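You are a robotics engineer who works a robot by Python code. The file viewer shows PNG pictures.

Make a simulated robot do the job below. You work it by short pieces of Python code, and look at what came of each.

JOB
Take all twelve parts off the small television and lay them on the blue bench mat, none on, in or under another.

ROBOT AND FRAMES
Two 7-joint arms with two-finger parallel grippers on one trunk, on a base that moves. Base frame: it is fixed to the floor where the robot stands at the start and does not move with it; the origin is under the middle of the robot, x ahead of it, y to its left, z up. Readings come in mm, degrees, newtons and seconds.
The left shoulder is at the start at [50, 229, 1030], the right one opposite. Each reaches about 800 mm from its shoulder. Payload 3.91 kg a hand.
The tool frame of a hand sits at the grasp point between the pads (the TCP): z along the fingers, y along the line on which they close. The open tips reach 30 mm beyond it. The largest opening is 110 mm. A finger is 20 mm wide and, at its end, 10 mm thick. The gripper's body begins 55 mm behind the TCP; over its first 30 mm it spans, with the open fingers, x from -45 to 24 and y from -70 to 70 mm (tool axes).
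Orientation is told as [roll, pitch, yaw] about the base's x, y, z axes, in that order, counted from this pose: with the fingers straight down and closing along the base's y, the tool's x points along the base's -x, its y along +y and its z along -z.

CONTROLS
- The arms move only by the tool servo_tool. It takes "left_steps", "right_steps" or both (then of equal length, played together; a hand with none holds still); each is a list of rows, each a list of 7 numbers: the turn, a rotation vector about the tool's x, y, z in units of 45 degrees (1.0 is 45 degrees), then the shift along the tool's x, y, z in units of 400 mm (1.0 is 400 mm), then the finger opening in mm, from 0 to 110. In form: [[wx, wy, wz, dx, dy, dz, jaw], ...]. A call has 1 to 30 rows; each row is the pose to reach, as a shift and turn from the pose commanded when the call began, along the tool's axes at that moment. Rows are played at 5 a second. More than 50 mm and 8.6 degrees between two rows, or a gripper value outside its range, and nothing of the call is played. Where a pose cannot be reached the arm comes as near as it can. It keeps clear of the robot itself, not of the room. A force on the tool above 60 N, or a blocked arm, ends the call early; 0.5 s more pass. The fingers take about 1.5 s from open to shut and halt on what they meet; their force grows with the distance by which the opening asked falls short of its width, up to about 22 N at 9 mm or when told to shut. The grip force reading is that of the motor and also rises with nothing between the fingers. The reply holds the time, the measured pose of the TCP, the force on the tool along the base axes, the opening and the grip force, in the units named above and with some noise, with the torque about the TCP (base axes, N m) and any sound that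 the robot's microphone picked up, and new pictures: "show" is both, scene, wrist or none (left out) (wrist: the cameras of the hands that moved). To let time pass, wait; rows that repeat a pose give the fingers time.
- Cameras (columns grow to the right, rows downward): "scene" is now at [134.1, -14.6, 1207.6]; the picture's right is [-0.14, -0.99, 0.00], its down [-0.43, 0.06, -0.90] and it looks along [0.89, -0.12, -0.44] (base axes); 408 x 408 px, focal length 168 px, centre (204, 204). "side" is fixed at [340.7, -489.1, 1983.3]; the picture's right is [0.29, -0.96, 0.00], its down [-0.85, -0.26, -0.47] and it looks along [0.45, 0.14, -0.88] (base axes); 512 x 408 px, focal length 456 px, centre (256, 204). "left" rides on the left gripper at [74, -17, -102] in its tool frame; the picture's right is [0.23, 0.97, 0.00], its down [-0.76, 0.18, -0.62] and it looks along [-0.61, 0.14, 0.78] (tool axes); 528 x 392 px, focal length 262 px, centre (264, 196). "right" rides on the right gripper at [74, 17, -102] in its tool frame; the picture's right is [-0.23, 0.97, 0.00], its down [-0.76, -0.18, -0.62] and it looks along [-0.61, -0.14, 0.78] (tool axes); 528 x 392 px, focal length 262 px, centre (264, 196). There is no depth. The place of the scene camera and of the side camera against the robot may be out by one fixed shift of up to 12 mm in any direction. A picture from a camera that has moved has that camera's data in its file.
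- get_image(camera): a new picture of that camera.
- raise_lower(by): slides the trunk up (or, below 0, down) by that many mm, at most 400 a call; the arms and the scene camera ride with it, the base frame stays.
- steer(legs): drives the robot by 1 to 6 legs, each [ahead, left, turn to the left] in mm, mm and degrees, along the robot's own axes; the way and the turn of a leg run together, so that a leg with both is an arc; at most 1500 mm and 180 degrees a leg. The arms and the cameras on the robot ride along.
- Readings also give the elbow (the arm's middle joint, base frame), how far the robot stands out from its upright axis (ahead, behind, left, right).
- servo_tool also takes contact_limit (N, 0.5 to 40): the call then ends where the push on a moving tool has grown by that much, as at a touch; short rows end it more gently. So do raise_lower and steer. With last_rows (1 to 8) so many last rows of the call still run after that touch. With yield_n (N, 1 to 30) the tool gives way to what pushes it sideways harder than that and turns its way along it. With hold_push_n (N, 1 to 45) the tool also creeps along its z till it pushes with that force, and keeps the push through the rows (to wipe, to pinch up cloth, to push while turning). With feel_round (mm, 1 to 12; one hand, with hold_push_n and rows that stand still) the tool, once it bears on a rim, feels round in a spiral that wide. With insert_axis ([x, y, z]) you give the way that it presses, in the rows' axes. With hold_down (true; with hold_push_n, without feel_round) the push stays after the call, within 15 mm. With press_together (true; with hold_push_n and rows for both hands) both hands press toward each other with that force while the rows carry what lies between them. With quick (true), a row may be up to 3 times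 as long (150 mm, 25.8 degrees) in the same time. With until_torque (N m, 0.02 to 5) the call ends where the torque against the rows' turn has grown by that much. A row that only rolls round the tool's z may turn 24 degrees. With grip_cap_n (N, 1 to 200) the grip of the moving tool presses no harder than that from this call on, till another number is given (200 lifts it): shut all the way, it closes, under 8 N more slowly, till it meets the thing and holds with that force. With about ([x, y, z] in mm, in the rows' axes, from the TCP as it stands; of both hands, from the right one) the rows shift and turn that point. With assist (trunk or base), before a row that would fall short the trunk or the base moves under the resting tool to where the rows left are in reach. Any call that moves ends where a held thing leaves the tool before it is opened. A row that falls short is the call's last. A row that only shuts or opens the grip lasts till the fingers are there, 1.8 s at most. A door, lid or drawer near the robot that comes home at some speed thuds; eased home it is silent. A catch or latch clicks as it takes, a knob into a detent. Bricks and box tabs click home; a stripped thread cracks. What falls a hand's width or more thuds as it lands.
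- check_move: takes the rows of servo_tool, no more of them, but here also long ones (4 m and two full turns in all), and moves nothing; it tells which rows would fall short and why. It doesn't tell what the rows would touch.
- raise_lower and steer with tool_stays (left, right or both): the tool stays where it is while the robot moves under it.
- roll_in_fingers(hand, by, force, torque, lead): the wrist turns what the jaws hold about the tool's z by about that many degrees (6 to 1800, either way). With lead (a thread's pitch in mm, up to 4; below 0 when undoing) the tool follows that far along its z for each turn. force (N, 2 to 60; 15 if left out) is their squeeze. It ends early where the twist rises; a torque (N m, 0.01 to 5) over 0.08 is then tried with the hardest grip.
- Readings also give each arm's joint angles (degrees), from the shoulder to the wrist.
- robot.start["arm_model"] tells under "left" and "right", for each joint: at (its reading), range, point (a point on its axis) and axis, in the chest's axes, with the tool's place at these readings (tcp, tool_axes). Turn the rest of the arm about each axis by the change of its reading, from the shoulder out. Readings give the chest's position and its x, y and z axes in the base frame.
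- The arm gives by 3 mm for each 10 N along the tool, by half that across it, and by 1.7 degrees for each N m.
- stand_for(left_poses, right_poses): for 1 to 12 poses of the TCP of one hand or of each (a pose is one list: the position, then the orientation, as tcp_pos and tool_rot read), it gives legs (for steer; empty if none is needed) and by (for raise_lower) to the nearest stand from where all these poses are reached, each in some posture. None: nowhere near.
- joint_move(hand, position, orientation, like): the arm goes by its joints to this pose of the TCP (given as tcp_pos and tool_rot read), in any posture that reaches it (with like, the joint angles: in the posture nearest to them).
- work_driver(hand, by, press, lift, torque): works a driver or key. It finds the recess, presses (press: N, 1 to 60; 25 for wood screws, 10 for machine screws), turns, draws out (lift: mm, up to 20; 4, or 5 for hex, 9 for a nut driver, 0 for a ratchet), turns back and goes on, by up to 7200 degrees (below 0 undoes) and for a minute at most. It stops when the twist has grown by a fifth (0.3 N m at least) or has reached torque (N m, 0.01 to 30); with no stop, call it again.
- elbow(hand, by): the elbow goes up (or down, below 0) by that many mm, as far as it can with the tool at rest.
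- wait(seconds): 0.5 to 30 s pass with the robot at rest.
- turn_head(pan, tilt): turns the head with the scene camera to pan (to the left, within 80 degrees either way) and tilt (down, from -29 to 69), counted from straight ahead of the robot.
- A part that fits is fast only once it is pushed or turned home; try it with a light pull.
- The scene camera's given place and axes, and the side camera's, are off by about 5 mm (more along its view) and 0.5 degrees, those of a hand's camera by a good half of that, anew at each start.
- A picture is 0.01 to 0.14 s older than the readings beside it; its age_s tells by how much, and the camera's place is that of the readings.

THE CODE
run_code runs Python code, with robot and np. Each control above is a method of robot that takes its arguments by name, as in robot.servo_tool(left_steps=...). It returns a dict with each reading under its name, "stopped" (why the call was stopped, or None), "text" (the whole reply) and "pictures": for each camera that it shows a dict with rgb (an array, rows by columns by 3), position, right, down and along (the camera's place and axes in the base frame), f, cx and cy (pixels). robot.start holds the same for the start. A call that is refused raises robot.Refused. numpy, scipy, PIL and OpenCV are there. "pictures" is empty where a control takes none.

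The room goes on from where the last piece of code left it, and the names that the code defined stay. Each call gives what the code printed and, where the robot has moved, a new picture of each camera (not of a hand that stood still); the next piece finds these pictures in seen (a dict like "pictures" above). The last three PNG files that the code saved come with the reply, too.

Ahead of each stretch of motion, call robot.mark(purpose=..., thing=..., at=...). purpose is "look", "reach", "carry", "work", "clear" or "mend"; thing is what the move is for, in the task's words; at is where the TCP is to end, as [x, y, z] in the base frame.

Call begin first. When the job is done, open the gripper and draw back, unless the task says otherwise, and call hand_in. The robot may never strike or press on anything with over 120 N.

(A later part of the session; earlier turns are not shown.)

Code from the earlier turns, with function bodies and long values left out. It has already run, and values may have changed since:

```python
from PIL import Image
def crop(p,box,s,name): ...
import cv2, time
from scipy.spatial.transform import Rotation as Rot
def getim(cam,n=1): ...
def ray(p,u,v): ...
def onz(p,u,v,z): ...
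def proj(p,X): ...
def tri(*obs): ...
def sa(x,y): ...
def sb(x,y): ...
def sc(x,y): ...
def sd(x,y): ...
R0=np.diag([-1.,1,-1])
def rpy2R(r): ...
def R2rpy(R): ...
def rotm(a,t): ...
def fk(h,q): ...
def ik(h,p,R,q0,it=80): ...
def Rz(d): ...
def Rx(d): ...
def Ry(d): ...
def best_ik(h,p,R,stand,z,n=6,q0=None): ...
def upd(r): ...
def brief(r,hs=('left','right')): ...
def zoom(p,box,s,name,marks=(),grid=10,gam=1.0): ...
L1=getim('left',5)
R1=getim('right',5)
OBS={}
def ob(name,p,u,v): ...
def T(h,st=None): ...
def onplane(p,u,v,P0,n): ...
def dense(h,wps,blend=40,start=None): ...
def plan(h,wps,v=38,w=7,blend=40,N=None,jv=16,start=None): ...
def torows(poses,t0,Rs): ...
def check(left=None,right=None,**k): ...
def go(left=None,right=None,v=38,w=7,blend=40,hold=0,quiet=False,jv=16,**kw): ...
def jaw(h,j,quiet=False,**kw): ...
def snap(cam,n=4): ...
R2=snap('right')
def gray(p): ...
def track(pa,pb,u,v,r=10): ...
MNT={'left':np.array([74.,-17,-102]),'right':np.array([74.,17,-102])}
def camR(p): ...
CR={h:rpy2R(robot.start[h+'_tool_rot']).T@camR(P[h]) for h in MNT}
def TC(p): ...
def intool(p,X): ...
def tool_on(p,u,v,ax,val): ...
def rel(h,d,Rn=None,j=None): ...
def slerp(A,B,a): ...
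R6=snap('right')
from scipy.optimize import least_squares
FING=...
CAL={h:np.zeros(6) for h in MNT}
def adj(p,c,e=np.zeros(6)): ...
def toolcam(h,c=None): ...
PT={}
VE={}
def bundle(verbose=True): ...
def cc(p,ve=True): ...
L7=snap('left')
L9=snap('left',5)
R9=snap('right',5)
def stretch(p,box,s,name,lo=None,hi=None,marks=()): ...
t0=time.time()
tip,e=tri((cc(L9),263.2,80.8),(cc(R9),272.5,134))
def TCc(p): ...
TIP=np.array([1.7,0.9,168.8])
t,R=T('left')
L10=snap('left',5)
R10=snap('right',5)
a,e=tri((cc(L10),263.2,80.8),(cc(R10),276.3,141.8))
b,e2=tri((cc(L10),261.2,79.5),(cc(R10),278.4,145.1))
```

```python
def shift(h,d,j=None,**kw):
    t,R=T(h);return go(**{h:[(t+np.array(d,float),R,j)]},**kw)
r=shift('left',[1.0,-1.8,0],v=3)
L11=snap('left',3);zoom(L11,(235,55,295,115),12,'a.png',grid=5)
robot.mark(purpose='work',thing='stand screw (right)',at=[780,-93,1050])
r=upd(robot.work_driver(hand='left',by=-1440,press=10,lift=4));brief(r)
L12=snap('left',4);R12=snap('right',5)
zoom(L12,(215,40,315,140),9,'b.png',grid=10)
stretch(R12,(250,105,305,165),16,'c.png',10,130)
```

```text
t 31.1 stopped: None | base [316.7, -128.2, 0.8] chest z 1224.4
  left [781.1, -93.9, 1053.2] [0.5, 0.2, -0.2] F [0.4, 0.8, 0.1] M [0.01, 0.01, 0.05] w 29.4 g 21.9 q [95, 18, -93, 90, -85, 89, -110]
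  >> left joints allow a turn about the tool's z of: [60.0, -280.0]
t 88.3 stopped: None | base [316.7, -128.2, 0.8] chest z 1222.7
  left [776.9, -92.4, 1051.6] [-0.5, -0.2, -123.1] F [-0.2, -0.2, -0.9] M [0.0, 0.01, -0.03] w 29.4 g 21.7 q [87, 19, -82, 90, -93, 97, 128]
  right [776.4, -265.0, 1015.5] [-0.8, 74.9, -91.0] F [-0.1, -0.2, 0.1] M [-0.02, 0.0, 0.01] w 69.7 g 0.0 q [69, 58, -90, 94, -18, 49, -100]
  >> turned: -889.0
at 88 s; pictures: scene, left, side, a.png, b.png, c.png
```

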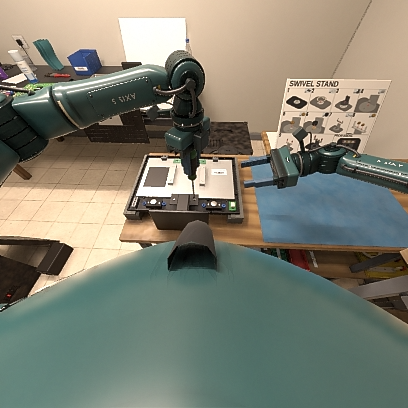

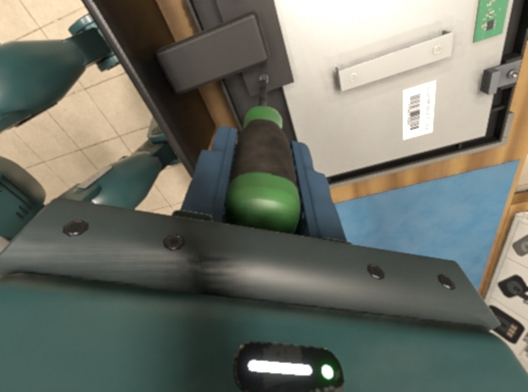

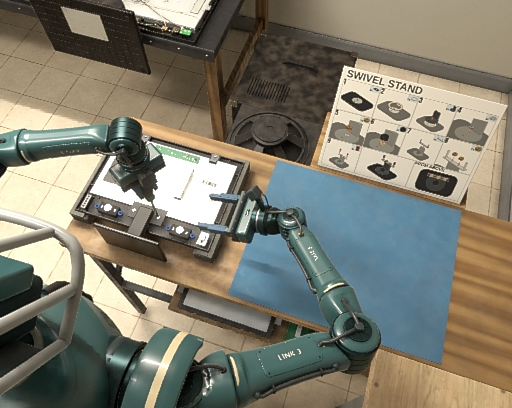

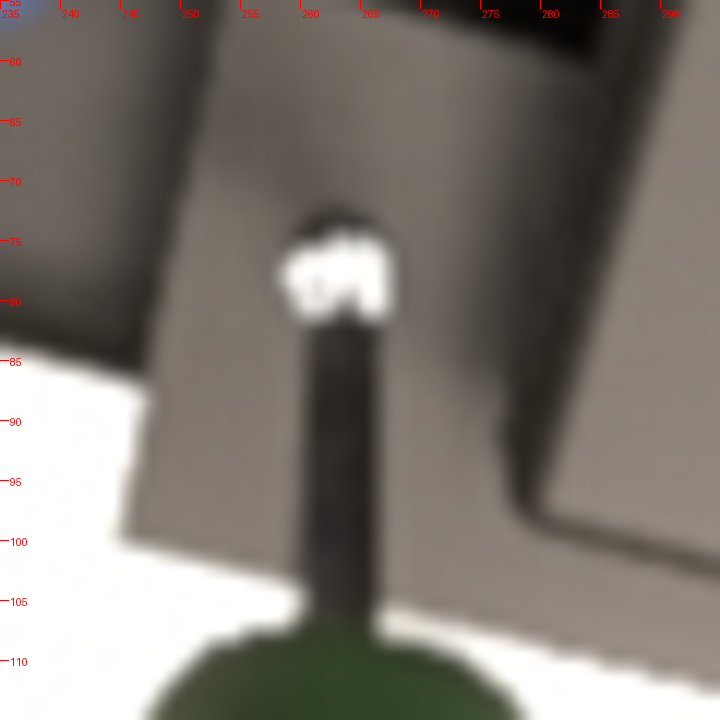

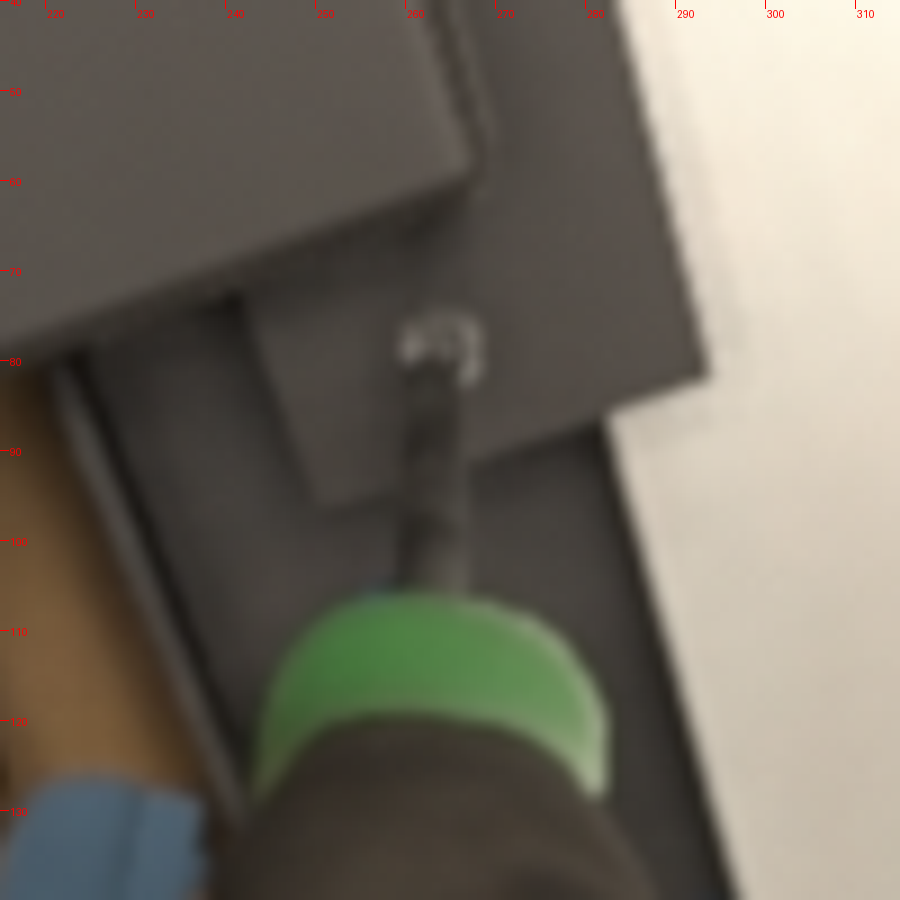

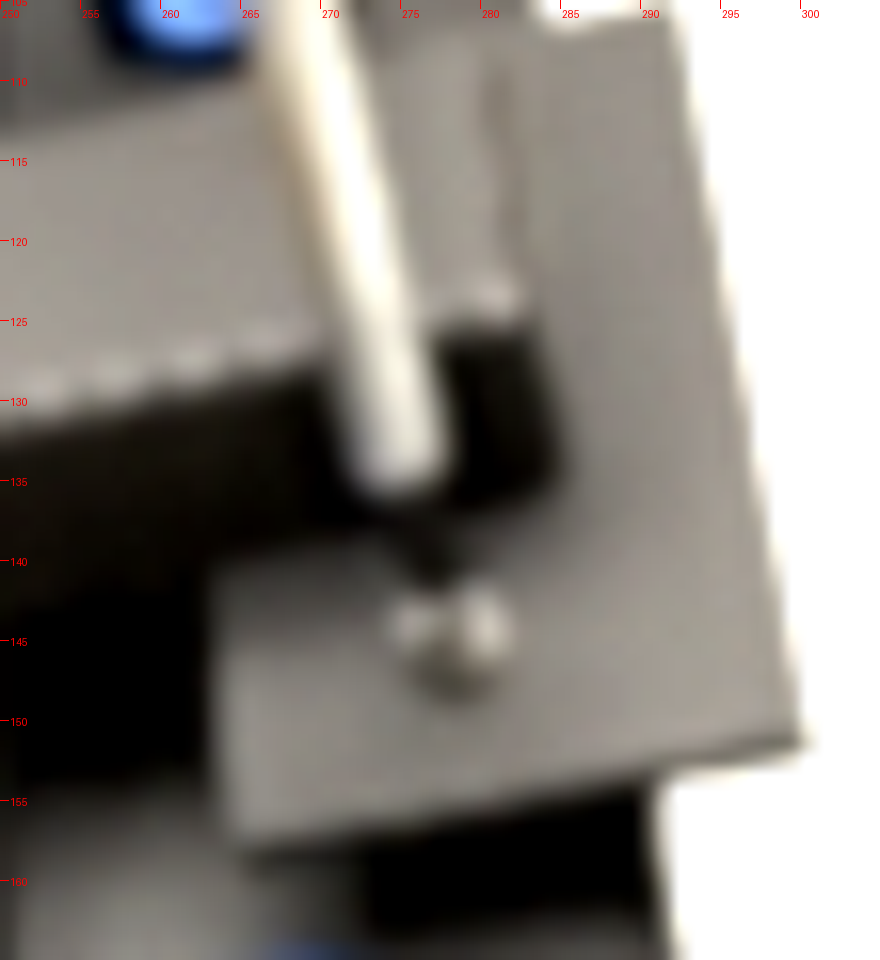

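```python
LOG=[]
def drive(by=-2880,press=10,lift=4):
    r=upd(robot.work_driver(hand='left',by=by,press=press,lift=lift));brief(r,('left',))
    p=snap('left',4);t,R=TC(p);print('tip',t+R@TIP);LOG.append(p);return r,p
t,R=TC(L12);print('tip before',t+R@TIP)
r,L13=drive()
R13=snap('right',5)
zoom(L13,(215,40,315,140),9,'b.png',grid=10)
stretch(R13,(250,105,305,165),16,'c.png',10,130)
```

```text
tip before [778.65 -91.34 882.22]
t 141.9 stopped: None | base [316.7, -128.2, 0.8] chest z 1222.7
  left [779.4, -90.0, 1051.3] [-0.4, -0.5, -143.3] F [-0.6, -0.5, -0.5] M [0.0, 0.01, 0.03] w 29.4 g 22.4 q [83, 18, -77, 90, -96, 101, 107]
  >> turned: -913.0
tip [778.28 -91.16 885.27]
at 142 s; pictures: scene, left, side, b.png, c.png
```

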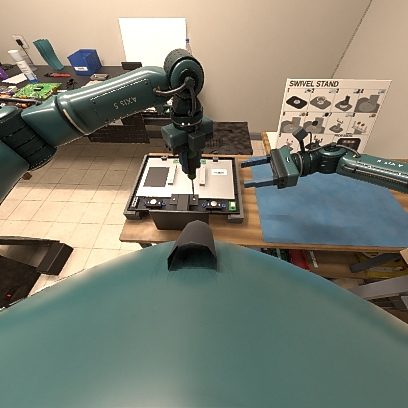

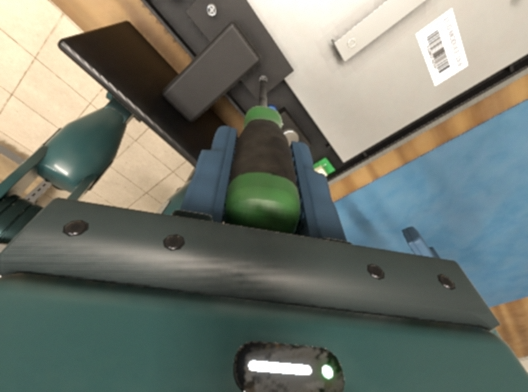

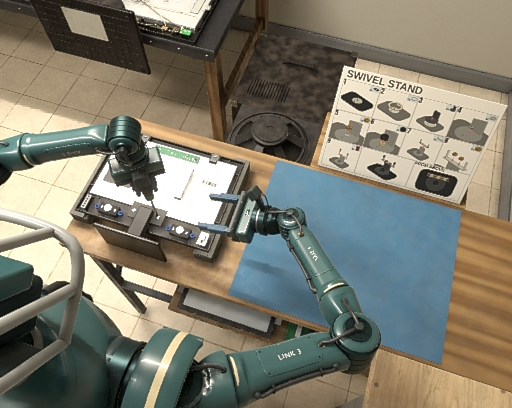

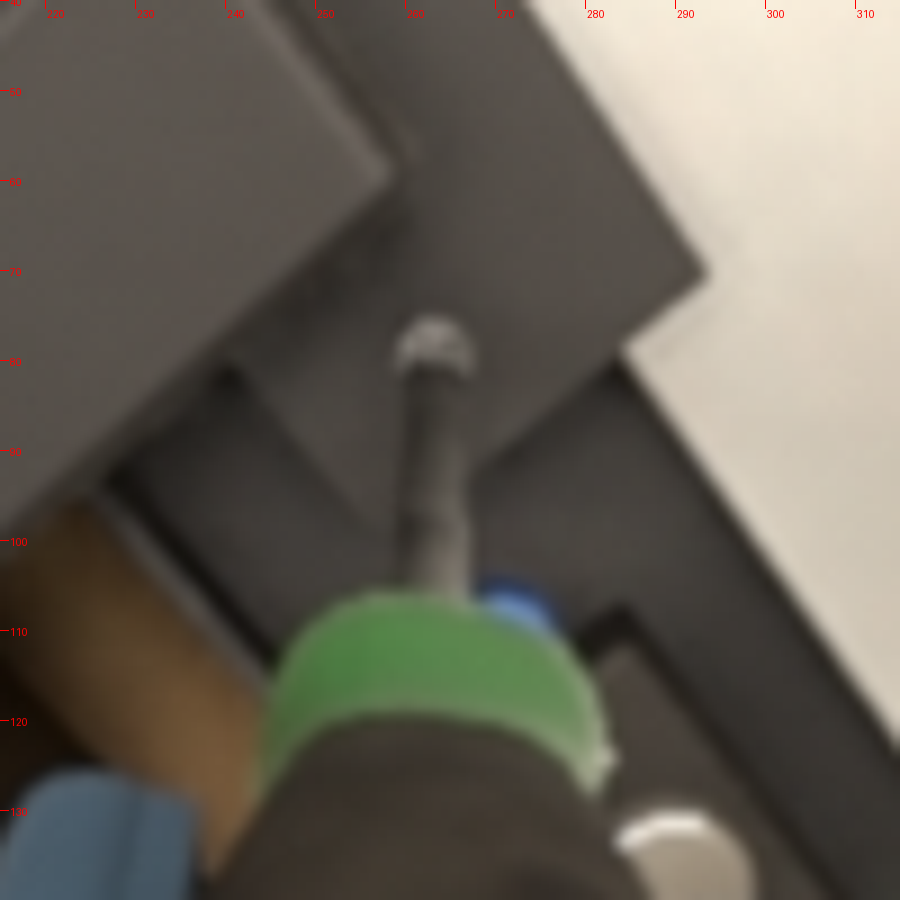

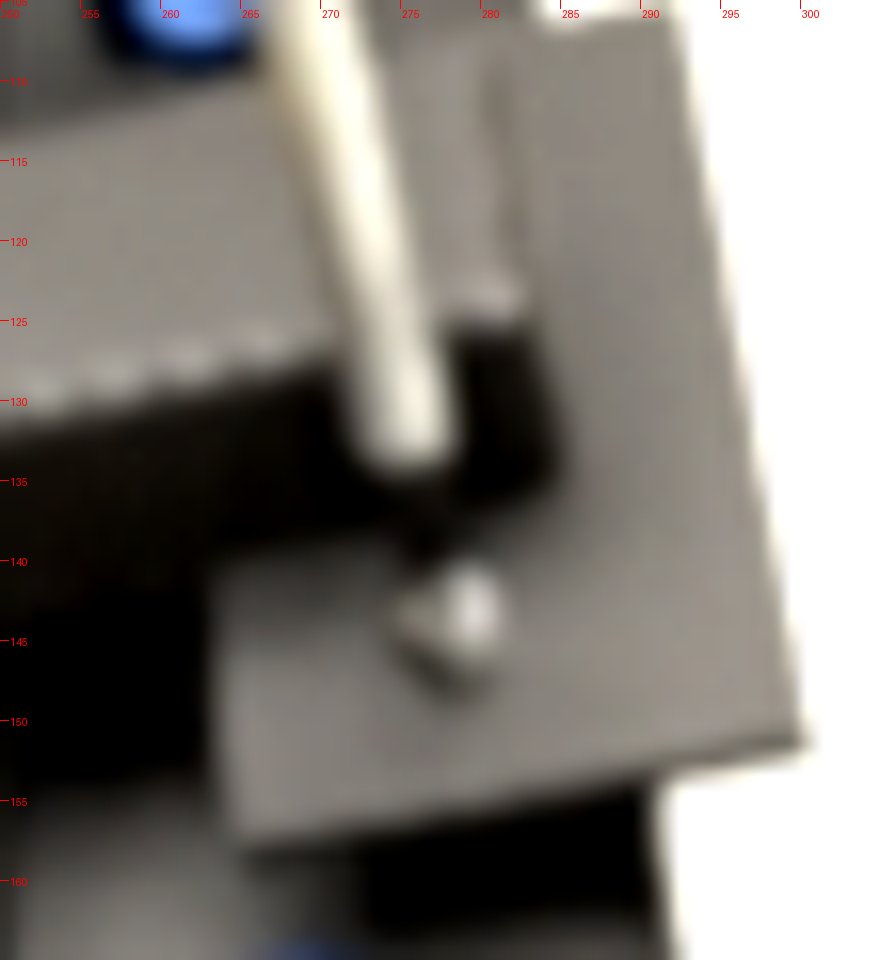

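```python
r,L14=drive()
R14=snap('right',5)
zoom(L14,(215,40,315,140),9,'b.png',grid=10)
def strip(ps,box,s,name,lo,hi):
    ims=[stretch(p,box,s,None,lo,hi) for p in ps];W=sum(i.width for i in ims)
    o=Image.new('RGB',(W,ims[0].height));x=0
    for i in ims:o.paste(i,(x,0));x+=i.width
    o.save(name)
strip([R10,R12,R13,R14],(267,125,289,155),14,'c.png',10,130)
```

```text
t 162.1 stopped: it comes no further out | base [316.7, -128.2, 0.8] chest z 1222.7
  left [777.9, -90.5, 1052.0] [-0.4, -0.4, -150.8] F [0.2, -0.5, -1.8] M [0.01, 0.01, 0.0] w 29.4 g 21.9 q [83, 18, -77, 91, -97, 101, 100]
  >> turned: -365.0
  >> stopped: it comes no further out
tip [778.18 -91.37 883.57]
at 162 s; pictures: scene, left, side, b.png, c.png
```

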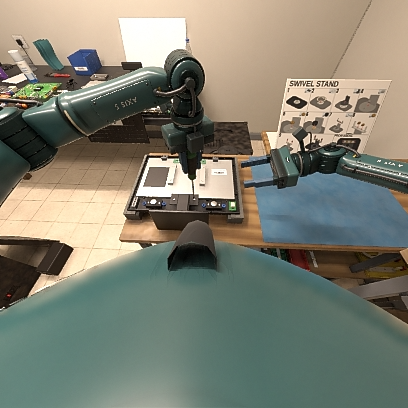

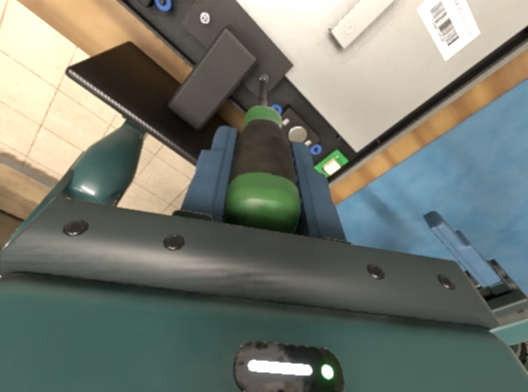

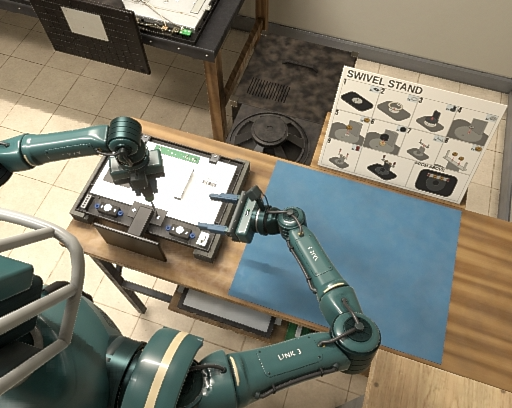

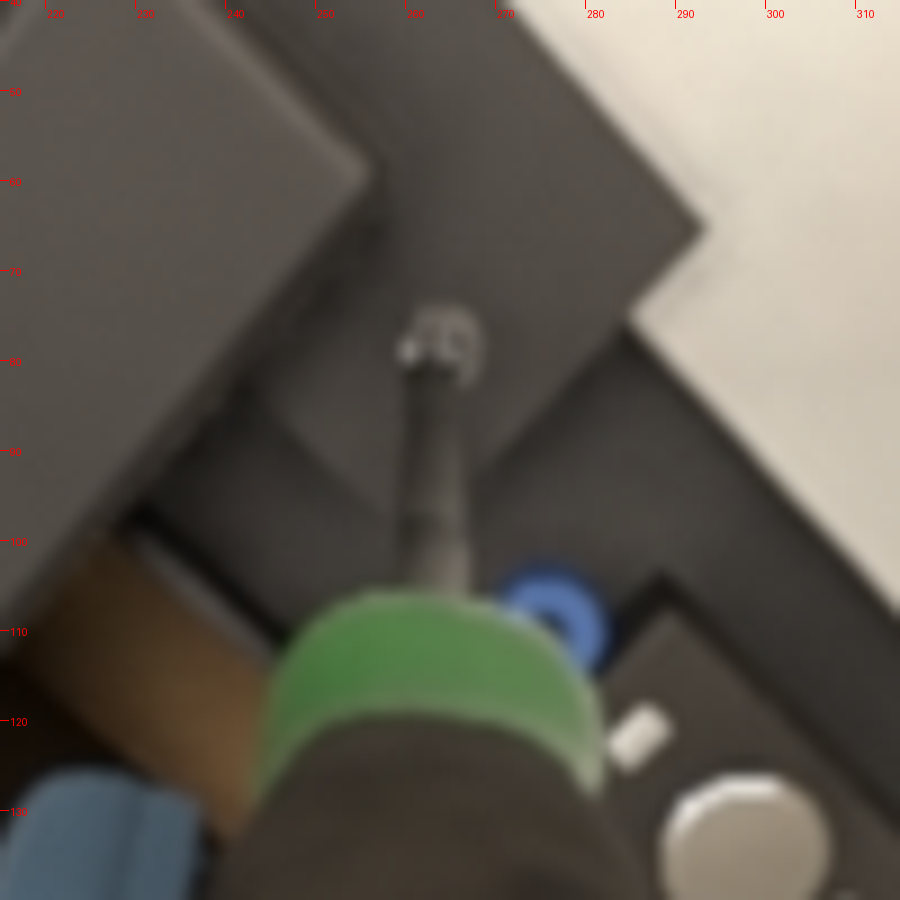

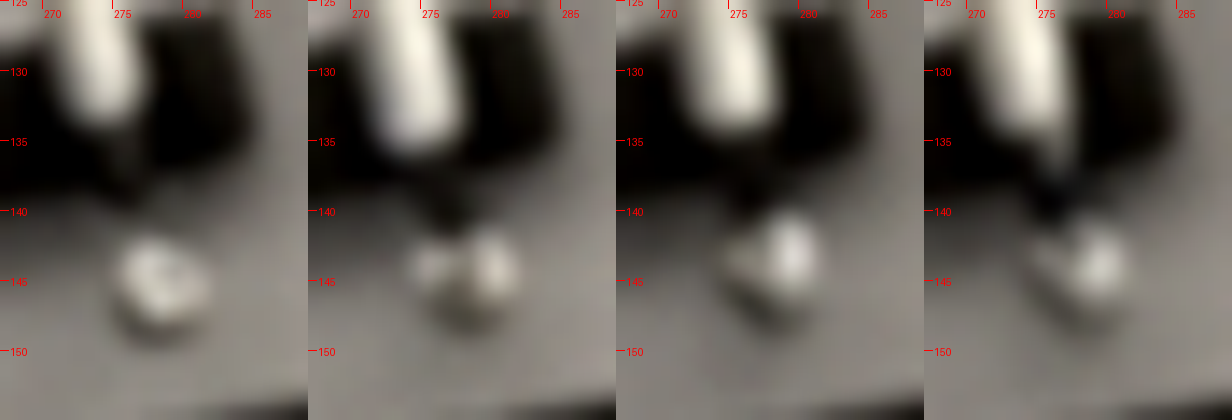

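```python
robot.mark(purpose='reach',thing='stand screw (left)',at=[780,-20,1054])
t,R=T('left');d=PT['scrL']-PT['scrR'];d[2]=3
r=go(left=[(t+[0,0,38],R,0),(t+[d[0],d[1],38],R,0),(t+d,R,0)],v=22,blend=18)
L15=snap('left',5)
zoom(L15,(235,55,295,115),16,'a.png',grid=5)
t,R=TC(L15);print('tip',t+R@TIP)
```

```text
t 164.4 stopped: None | base [316.7, -128.2, 0.8] chest z 1224.6
  left [781.0, -20.4, 1055.7] [-0.4, -0.3, -150.8] F [0.0, -1.0, -0.6] M [0.04, -0.01, -0.01] w 29.4 g 22.1 q [85, 30, -80, 96, -93, 99, 94]
  >> left joints allow a turn about the tool's z of: [260.0, -80.0]
tip [781.06 -19.9  887.65]
at 164 s; pictures: scene, left, side, a.png
```

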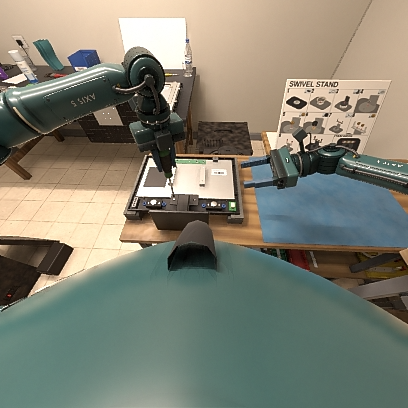

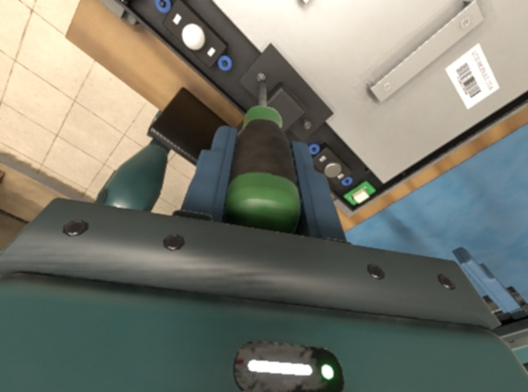

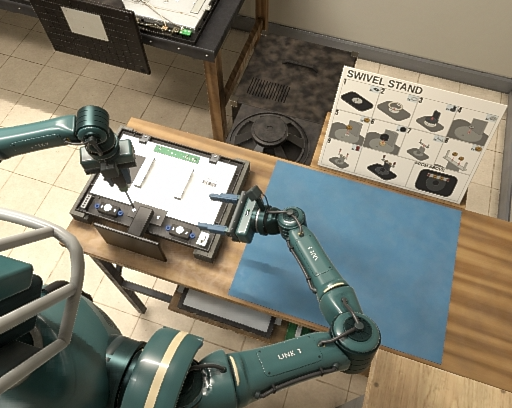

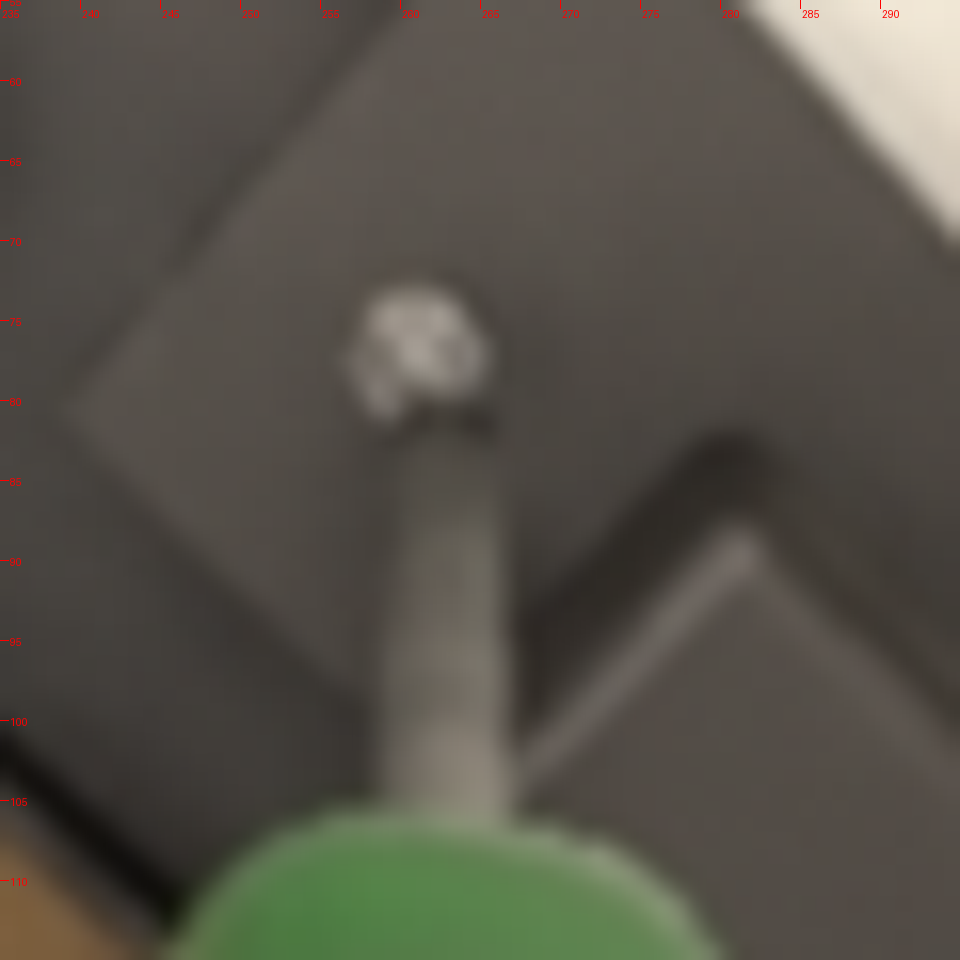

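```python
tc=toolcam('left')
def tipoff(uv_s,h,uv_t=(262.8,80.2)):
    a=onz(tc,*uv_t,168.8);b=onz(tc,*uv_s,168.8+h);print('tip',a,'screw',b,'offset',b-a);return b-a
o=tipoff((261.0,77.1),7.5)
r=go(left=[rel('left',[o[0],o[1],2])],v=3)
L16=snap('left',3);zoom(L16,(235,55,295,115),12,'a.png',grid=5)
robot.mark(purpose='work',thing='stand screw (left)',at=[780,-20,1052])
for i in range(3):
    r,p=drive()
    if r['stopped'] or 'amiss' in r['text']: break
zoom(p,(215,40,315,140),9,'b.png',grid=10)
```

```text
tip [  1.51   0.55 168.8 ] screw [  2.04  -1.44 176.3 ] offset [ 0.53 -1.99  7.5 ]
t 164.9 stopped: None | base [316.7, -128.2, 0.8] chest z 1224.6
  left [780.3, -17.9, 1054.2] [-0.4, -0.3, -150.8] F [-0.1, 1.3, -1.1] M [0.0, 0.02, -0.01] w 29.4 g 22.1 q [85, 30, -80, 97, -93, 99, 94]
  >> left joints allow a turn about the tool's z of: [260.0, -80.0]
t 219.2 stopped: None | base [316.7, -128.2, 0.8] chest z 1222.8
  left [782.5, -20.4, 1051.5] [-1.0, -0.4, -109.3] F [0.4, 0.5, -1.3] M [0.0, -0.01, 0.02] w 29.4 g 21.9 q [78, 28, -71, 96, -99, 105, 135]
  >> turned: -716.0
tip [779.79 -17.51 882.89]
t 267.9 stopped: None | base [316.7, -128.2, 0.8] chest z 1232.7
  left [782.5, -18.8, 1052.5] [-1.0, -0.7, -129.1] F [-0.3, -0.3, 0.5] M [-0.01, -0.05, 0.03] w 29.4 g 22.1 q [78, 29, -72, 96, -99, 103, 115]
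  >> turned: -913.0
tip [781.06 -18.18 883.82]
t 308.4 stopped: it comes no further out | base [316.7, -128.2, 0.8] chest z 1232.4
  left [782.8, -19.5, 1052.9] [-0.7, -0.7, -144.8] F [-0.4, -0.4, -0.8] M [0.0, -0.03, -0.01] w 29.4 g 21.6 q [79, 29, -74, 96, -98, 102, 100]
  >> turned: -730.0
  >> stopped: it comes no further out
tip [781.23 -17.93 883.46]
at 308 s; pictures: scene, left, side, a.png, b.png
```

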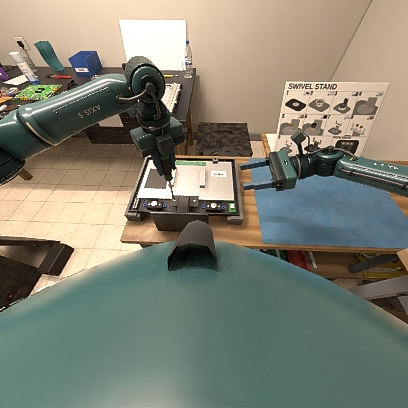

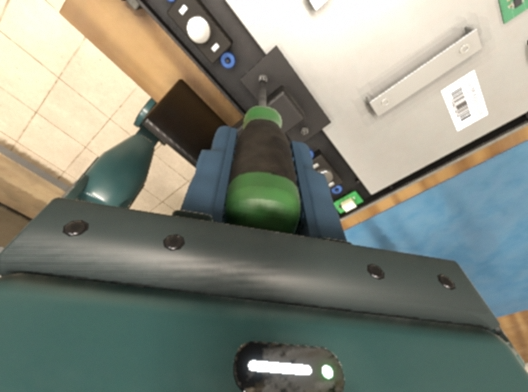

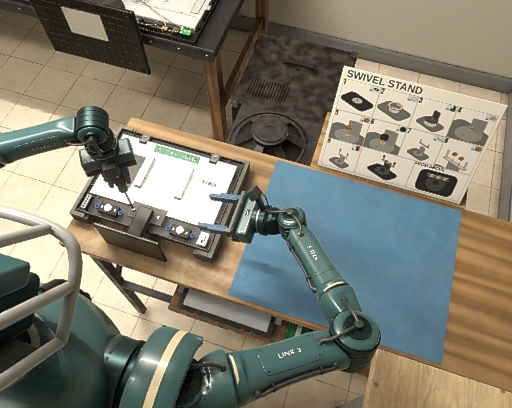

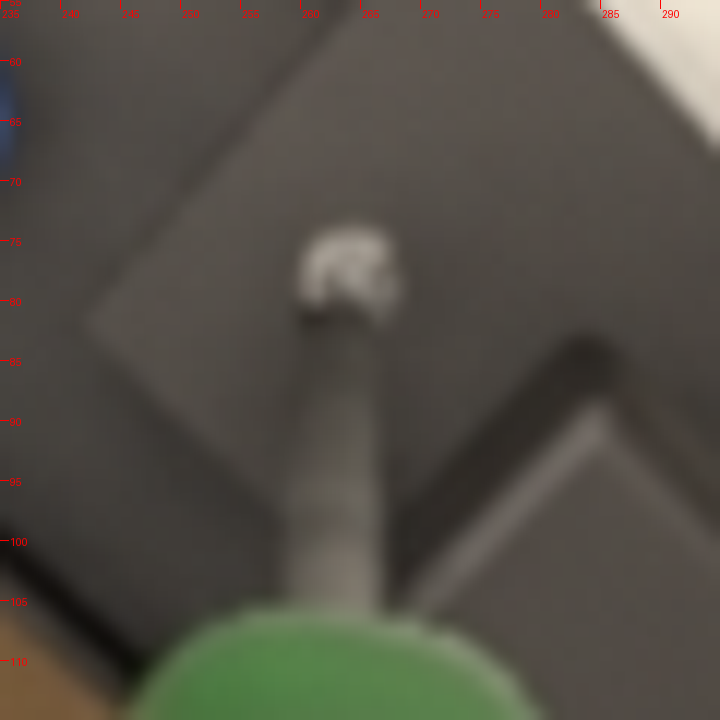

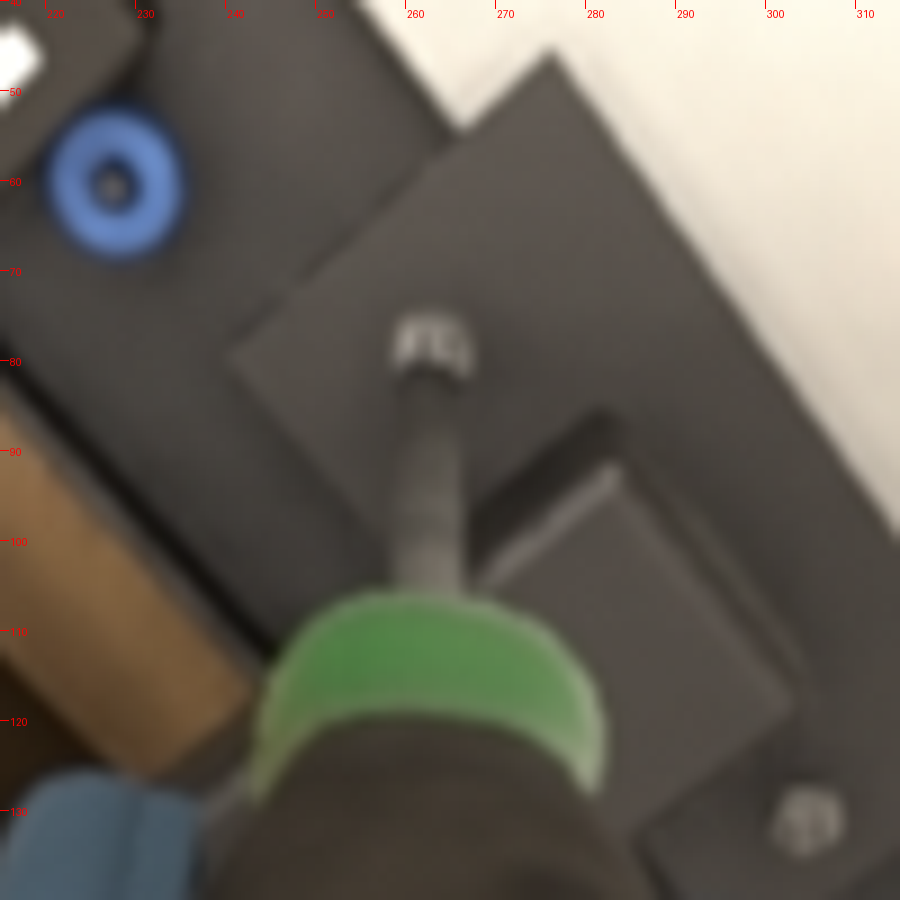

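```python
def tile(items,name,cols=None):
    ims=[zoom(p,b,s,None,gam=g,grid=5 if s>=12 else 10) for p,b,s,g in items]
    cols=cols or len(ims);w=max(i.width for i in ims);h=max(i.height for i in ims)
    o=Image.new('RGB',(w*cols,h*(-(-len(ims)//cols))))
    for k,i in enumerate(ims):o.paste(i,(w*(k%cols),h*(k//cols)))
    o.save(name)
tile([(R9,(478,132,528,178),12,.6),(L12,(478,55,528,101),12,.6),(R6,(452,128,502,174),12,.6),(R9,(395,25,445,71),12,.6)],'a.png',2)
tile([(R2,(388,178,438,224),12,.6),(L7,(195,190,245,236),12,.6)],'b.png')
zoom(L12,(300,0,528,200),5,'c.png')
```

```text
at 308 s; pictures: a.png, b.png, c.png
```

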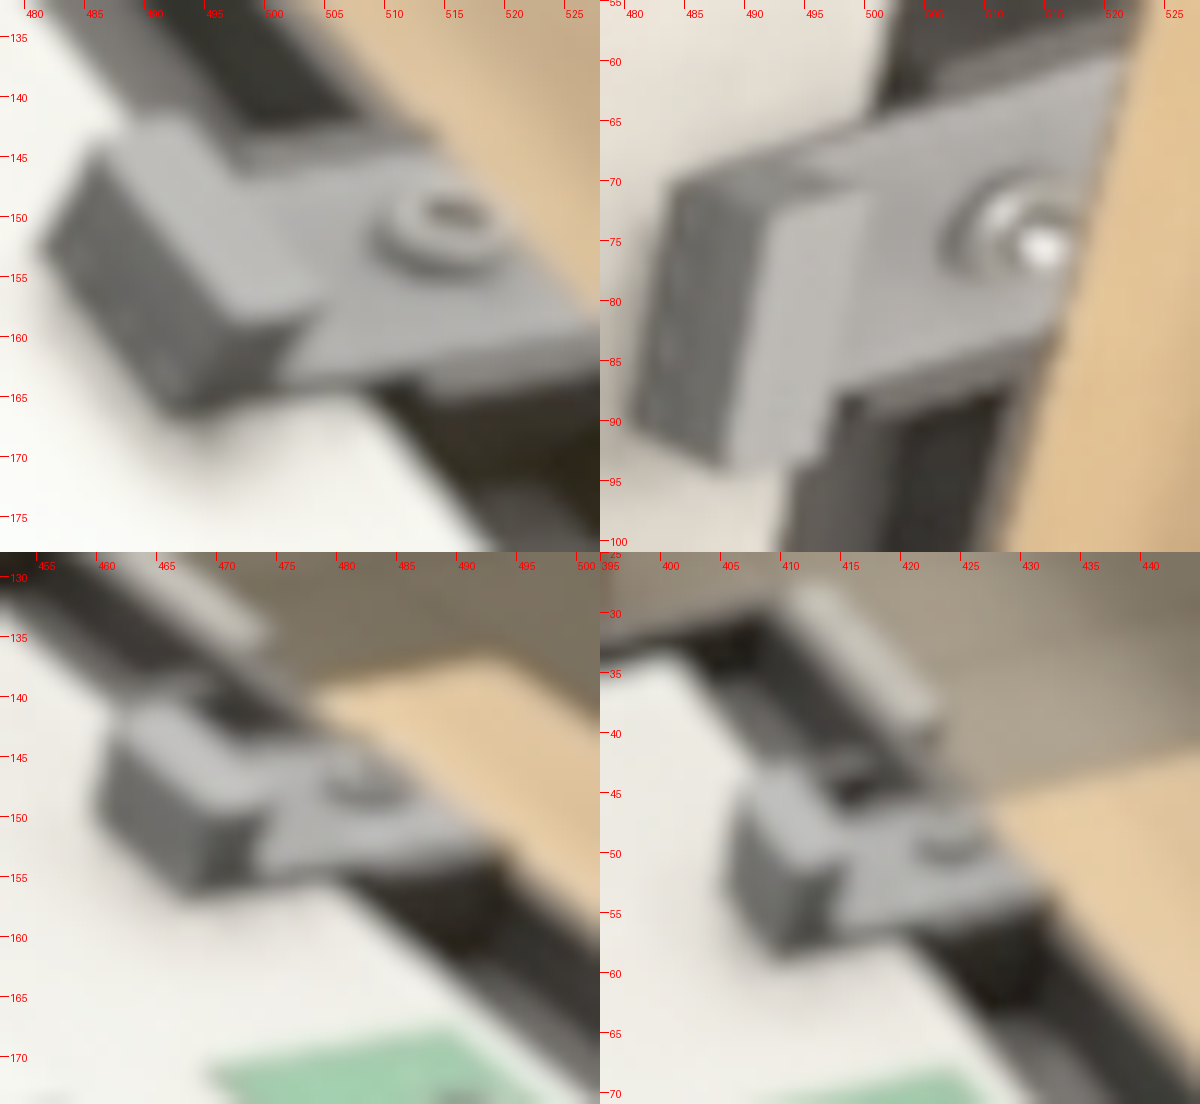

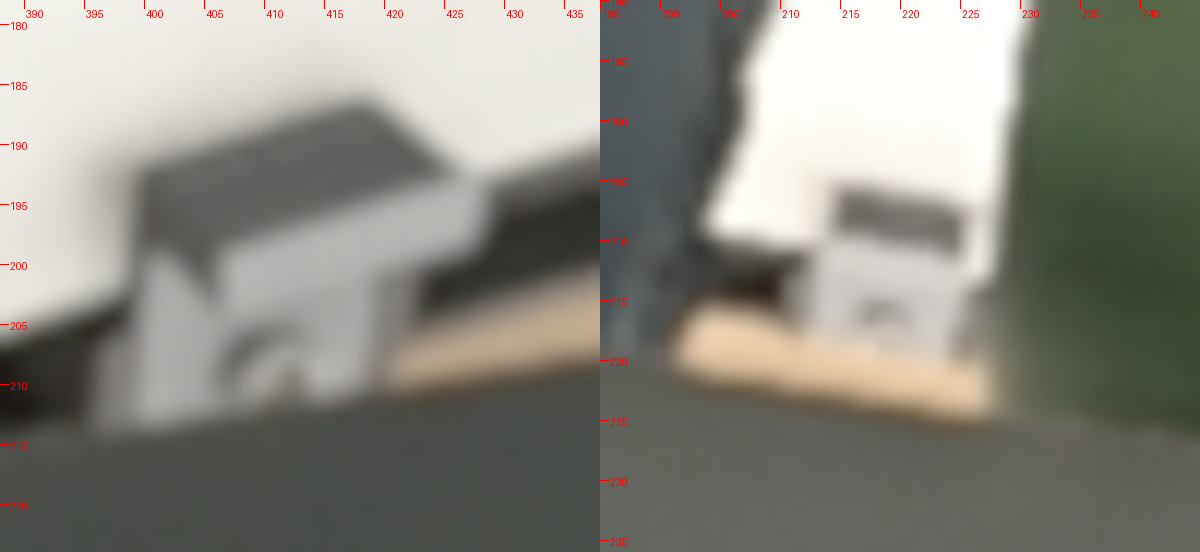

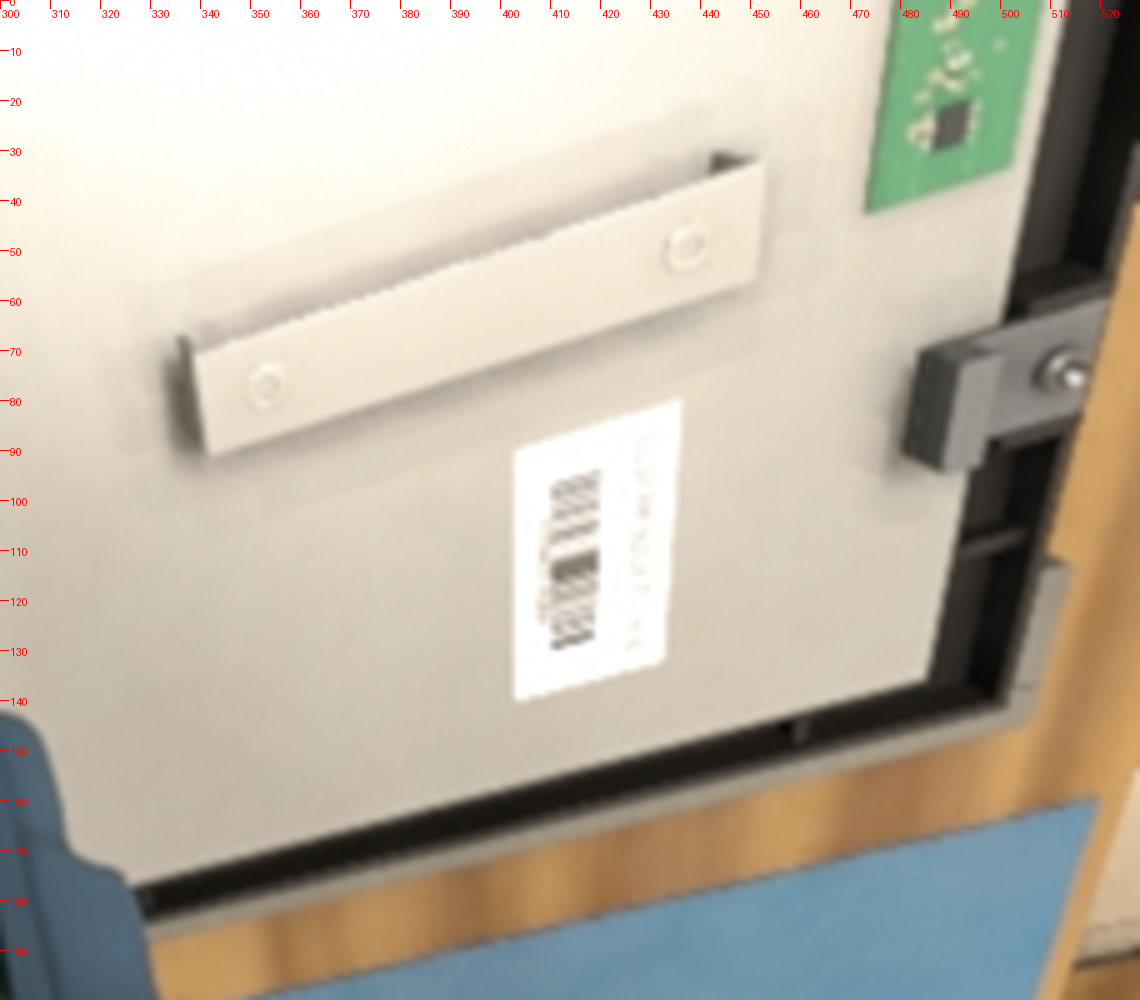

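```python
for n,uv in dict(greenNR=(473,42.7),pFR=(485.2,135.8),csR=(514,75),ctR1=(488.3,94.3),ctR2=(492,72.5),plFR=(293.8,82),railRa=(353.1,77),railRb=(437.5,48.7),railR_NR=(341.5,91),railR_FR=(451.3,56),railR_NL=(339,70.5),railR_FL=(453,32)).items(): ob(n,L12,*uv)
for n,uv in dict(csR=(516,149.7),ctR1=(498,159.2),ctR2=(486,144.2),csL=(424.5,48),ctL1=(412.3,51.3),ctL2=(407.5,44)).items(): ob(n,R9,*uv)
for n,uv in dict(csL=(482.3,145.8),ctL1=(470,149.8),ctL2=(461.5,141.5),railL_NL=(367.8,178.3),railL_NR=(372.8,187.7),railL_FR=(457.5,174.3),railLa=(379.8,181.3),railLb=(442.5,170.5),railRb=(510.5,244.5)).items(): ob(n,R6,*uv)
for n,uv in dict(csR=(411,210.5),ctR1=(406,198.7),ctR2=(425.7,192.7),railRa=(510.3,34),railRb=(481.7,133.3),railR_NR=(500.5,17.3),railR_FR=(467.5,148.8)).items(): ob(n,R2,*uv)
ob('railL_NR',R1,521.8,88);ob('railL_FR',R1,497,153);ob('railLb',R1,507.5,145.5)
ob('railL_NR',L9,315.5,155);ob('railL_NL',L9,330.5,158.5);ob('railL_NR',L1,245,161);ob('railL_NL',L1,257.3,163.8)
t0=time.time();bundle();print(time.time()-t0)
for n in PT: print(n,PT[n])
```

```text
cal {'left': array([ 1.15,  3.61, -0.03,  0.08,  0.12, -0.19]), 'right': array([ 4.39,  2.  , -1.72,  0.34, -0.34, -0.21])} finger [9.32 1.29] rms 1.37642490978285
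left [-1.24 -1.57 -1.   -0.09  0.15 -0.14]
right [-0.2  -0.47  0.3  -0.02  0.17  0.06]
left [ 0.47 -0.15 -0.15 -0.17 -0.02  0.01]
left [-1.08 -0.82 -0.33 -0.16  0.21 -0.01]
right [ 0.27 -1.87  0.19 -0.03  0.11  0.01]
left [-0.65  1.05  0.07  0.15  0.05  0.07]
right [-0.75 -0.64  0.25 -0.2   0.17  0.08]
right [ 0.06  0.34 -1.49 -0.32  0.07  0.25]
16.300044298171997
ir1 [ 739.03 -238.51  869.77]
ir2 [ 739.61 -213.81  869.74]
ir3 [ 776.51 -215.33  870.51]
ir4 [ 776.07 -239.95  870.65]
gRo [ 757.46 -195.95  874.29]
gRi [ 758.99 -126.24  873.41]
magR [ 758.37 -161.03  883.18]
scrR [776.78 -93.05 880.31]
pNR [ 790.21 -238.33  867.78]
plFR [ 804.47 -106.55  872.66]
plNR [ 756.93 -106.16  875.67]
neckFR [788.09 -74.54 892.74]
tabRo [ 758.19 -180.02  877.83]
tabRi [ 758.85 -142.2   877.89]
greenNL [971.1    6.26 874.96]
greyFR [945.68  19.82 873.23]
scrL [778.4  -21.7  879.69]
plFL [804.27  -9.83 877.73]
gLi [760.7   11.08 876.74]
gLo [763.31  82.19 871.57]
magL [761.3   44.44 888.76]
tabLi [761.25  26.5  881.93]
tabLo [763.22  66.25 876.62]
pNL [793.57 116.67 876.66]
greyNR [837.15  19.85 875.34]
greyNL [838.84 100.8  875.54]
k1 [749.12 112.95 880.46]
k3 [764.17 112.55 880.19]
k5 [778.84 111.82 880.87]
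greenNR [ 975.65 -128.12  866.75]
greyFL [944.03  98.11 875.64]
pFR [1005.03 -240.23  863.86]
csR [1011.64 -168.2   875.95]
ctR1 [ 988.29 -178.33  879.87]
ctR2 [ 988.86 -156.89  879.21]
railRa [ 860.74 -114.36  882.52]
railRb [ 936.64 -115.87  882.31]
railR_NR [ 848.06 -124.01  881.64]
railR_FR [ 949.07 -126.58  881.87]
csL [1013.52   55.17  876.01]
ctL1 [990.06  43.29 882.16]
ctL2 [992.31  67.29 881.71]
railL_NL [845.14   7.93 892.19]
railL_NR [847.08 -10.3  887.69]
railL_FR [924.96 -38.82 914.72]
railLb [914.18 -29.61 916.14]
at 308 s; pictures: none, as the robot has not moved
```

```python
NAME={id(v):k for k,v in list(globals().items()) if isinstance(v,dict) and 'rgb' in v and k[0] in 'LRSC' and k[1:].isdigit()}
def resid(th=1.0):
    for n in PT:
        for p,u,v in OBS[n]:
            e=proj(cc(p),PT[n])-[u,v]
            if np.linalg.norm(e)>th: print(n,NAME.get(id(p)),e)
resid()
```

```text
ir1 L1 [ 0.95 -0.4 ]
ir1 R1 [-0.91  0.51]
ir2 L1 [1.06 0.16]
ir2 R1 [-1.04  0.01]
ir3 R1 [-1.5   0.16]
ir4 R1 [-1.51  0.51]
pNR R1 [-1.29  0.9 ]
plFR R9 [1.7  1.03]
plFR L12 [-0.01  3.75]
plNR R1 [1.27 0.02]
neckFR R1 [-1.51 -0.07]
tabRi L6 [0.05 1.32]
greenNL R1 [ 2.17 -0.45]
greenNL R6 [0.96 0.7 ]
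greyFR L1 [0.35 1.17]
greenNR L1 [2.26 0.18]
greenNR L12 [-0.1   1.02]
pFR R2 [-1.57  0.01]
pFR L12 [ 1.67 -0.15]
csR R2 [ 1.81 -0.91]
ctR1 R2 [ 1.1  -0.54]
ctR2 R2 [ 1.75 -1.02]
railRb R6 [1.  1.8]
railL_NL L1 [-0.8   0.62]
railL_NR R6 [0.05 1.49]
railL_NR R1 [ 2.29 -0.09]
railL_FR R6 [-0.35 -1.72]
railL_FR R1 [-1.17  0.2 ]
railLb R6 [-0.45 -1.76]
railLb R1 [-1.3   0.27]
at 308 s; pictures: none, as the robot has not moved
```

```python
for n in ('railL_NR','railL_FR','railLb'): OBS[n]=[o for o in OBS[n] if o[0] is not R1]
LENS={'left':np.zeros(2),'right':np.zeros(2)}
def bundle(verbose=True,lens=True,sv=(.9,.12)):
    names=[n for n in OBS if len(OBS[n])>1];views=[]
    for n in names:
        for p,u,v in OBS[n]:
            if not any(p is x for x in views): views.append(p)
    vi={id(p):i for i,p in enumerate(views)};nv=len(views)
    O=np.array([(vi[id(p)],k,u,v) for k,n in enumerate(names) for p,u,v in OBS[n]]);iv=O[:,0].astype(int);ip=O[:,1].astype(int)
    hc=np.array([0 if p['cam']=='left' else 1 for p in views])
    def orth(M): U,_,V=np.linalg.svd(M);return U@V
    RC=np.array([orth(camR(p)) for p in views]);PC=np.array([p['position'] for p in views])
    FH=np.array([[0 if h=='left' else 1,*x] for h in FING for x in FING[h]]);fh=FH[:,0].astype(int)
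    RT=np.array([orth(CR[h]) for h in ('left','right')]);PM=np.array([MNT['left'],MNT['right']])
    x0=np.r_[CAL['left'],CAL['right'],9.3,0.5,np.zeros(4),np.zeros(6*nv),np.concatenate([tri(*OBS[n])[0] for n in names])]
    def pj(Rm,pos,X,l):
        c=np.einsum('nji,nj->ni',Rm,X-pos);a=c[:,:2]/c[:,2:];r2=(a**2).sum(1,keepdims=True)
        return np.array([264,196])+262.2*a*(1+l[:,:1]+l[:,1:]*r2)
    def f(x):
        c=x[:12].reshape(2,6);hw,gw=x[12:14];l=x[14:18].reshape(2,2);E=x[18:18+6*nv].reshape(-1,6);X=x[18+6*nv:].reshape(-1,3)
        Rm=Rot.from_rotvec(np.radians(c[:,3:])).as_matrix();Re=Rot.from_rotvec(np.radians(E[:,3:])).as_matrix()
        Rv=Re@RC@Rm[hc];pv=PC+np.einsum('nij,nj->ni',RC,c[hc,:3])+E[:,:3]
        r1=(pj(Rv[iv],pv[iv],X[ip],l[hc[iv]])-O[:,2:])/.4
        Xf=np.c_[FH[:,2]*hw,FH[:,3]*(FH[:,1]/2+gw),np.full(len(FH),30)]
        r2=(pj((RT@Rm)[fh],(PM+np.einsum('nij,nj->ni',RT,c[:,:3]))[fh],Xf,l[fh])-FH[:,4:])/.7
        return np.r_[r1.ravel(),r2.ravel(),(c/[2.5,2.5,3,.3,.3,.3]).ravel(),(hw-9.3),(gw-.5)/.7,(l/(.03 if lens else 1e-5)).ravel(),(E/([sv[0]]*3+[sv[1]]*3)).ravel()]
    s=least_squares(f,x0,method='lm');s=least_squares(f,s.x,loss='soft_l1',x_scale='jac',max_nfev=60);x=s.x
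    CAL['left']=x[:6];CAL['right']=x[6:12]
    for i,p in enumerate(views): VE[id(p)]=x[18+6*i:24+6*i]
    for k,n in enumerate(names): PT[n]=x[18+6*nv:].reshape(-1,3)[k]
    if verbose:
        print('cal',CAL,'finger',x[12:14],'lens',np.round(x[14:18]*100,2),'%  cost',s.cost,'rms',np.sqrt(np.mean(s.fun**2)))
        for p in views: print(NAME.get(id(p),p['cam']),VE[id(p)])
        e=s.fun[:2*len(O)].reshape(-1,2)*.4
        for k in np.where(np.linalg.norm(e,axis=1)>1)[0]: print('  out',names[ip[k]],NAME.get(id(views[iv[k]])),e[k])
t0=time.time();bundle(lens=True);bundle(lens=False);print(time.time()-t0)
```

```text
cal {'left': array([ 1.14,  3.27,  1.02, -0.16,  0.11,  0.18]), 'right': array([ 3.13,  1.58, -0.45,  0.26,  0.11,  0.04])} finger [9.29 1.18] lens [-0.74 -0.38 -0.32 -0.05] %  cost 33.756145618896205 rms 0.4634960428928282
L1 [-0.49 -0.13  0.25  0.03  0.    0.01]
R1 [ 0.02 -0.08 -0.52 -0.04  0.07 -0.01]
L6 [ 1.56 -0.08 -0.22 -0.03 -0.08 -0.02]
L9 [-0.16  0.02 -0.05  0.    0.03 -0.01]
R9 [ 0.42 -0.2   0.64  0.   -0.01 -0.09]
L12 [-0.53  0.43  0.33  0.02  0.   -0.02]
R6 [-0.16 -0.16  0.01 -0.02 -0.05  0.02]
R2 [ 0.01  0.25 -0.41 -0.    0.03  0.02]
  out tabRi L6 [0.09 1.33]
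cal {'left': array([ 1.17,  3.4 , -0.46, -0.13,  0.09,  0.21]), 'right': array([ 3.06,  1.77, -0.88,  0.33,  0.14,  0.07])} finger [9.3  1.22] lens [-0. -0.  0.  0.] %  cost 35.0710537744337 rms 0.4701955217102554
L1 [-0.63 -0.37  0.34 -0.   -0.   -0.05]
R1 [ 0.13  0.08 -0.64 -0.03  0.07  0.01]
L6 [ 1.02 -0.2   0.01 -0.03 -0.07 -0.02]
L9 [-0.27 -0.16 -0.11 -0.    0.03 -0.01]
R9 [ 0.43 -0.13  0.42  0.01  0.   -0.11]
L12 [-0.51  0.67  0.69  0.01 -0.02  0.01]
R6 [-0.02 -0.2  -0.12 -0.05 -0.06  0.01]
R2 [ 0.05  0.46 -0.61  0.    0.04  0.03]
  out tabRi L6 [0.06 1.34]
2.9861721992492676
at 308 s; pictures: none, as the robot has not moved
```

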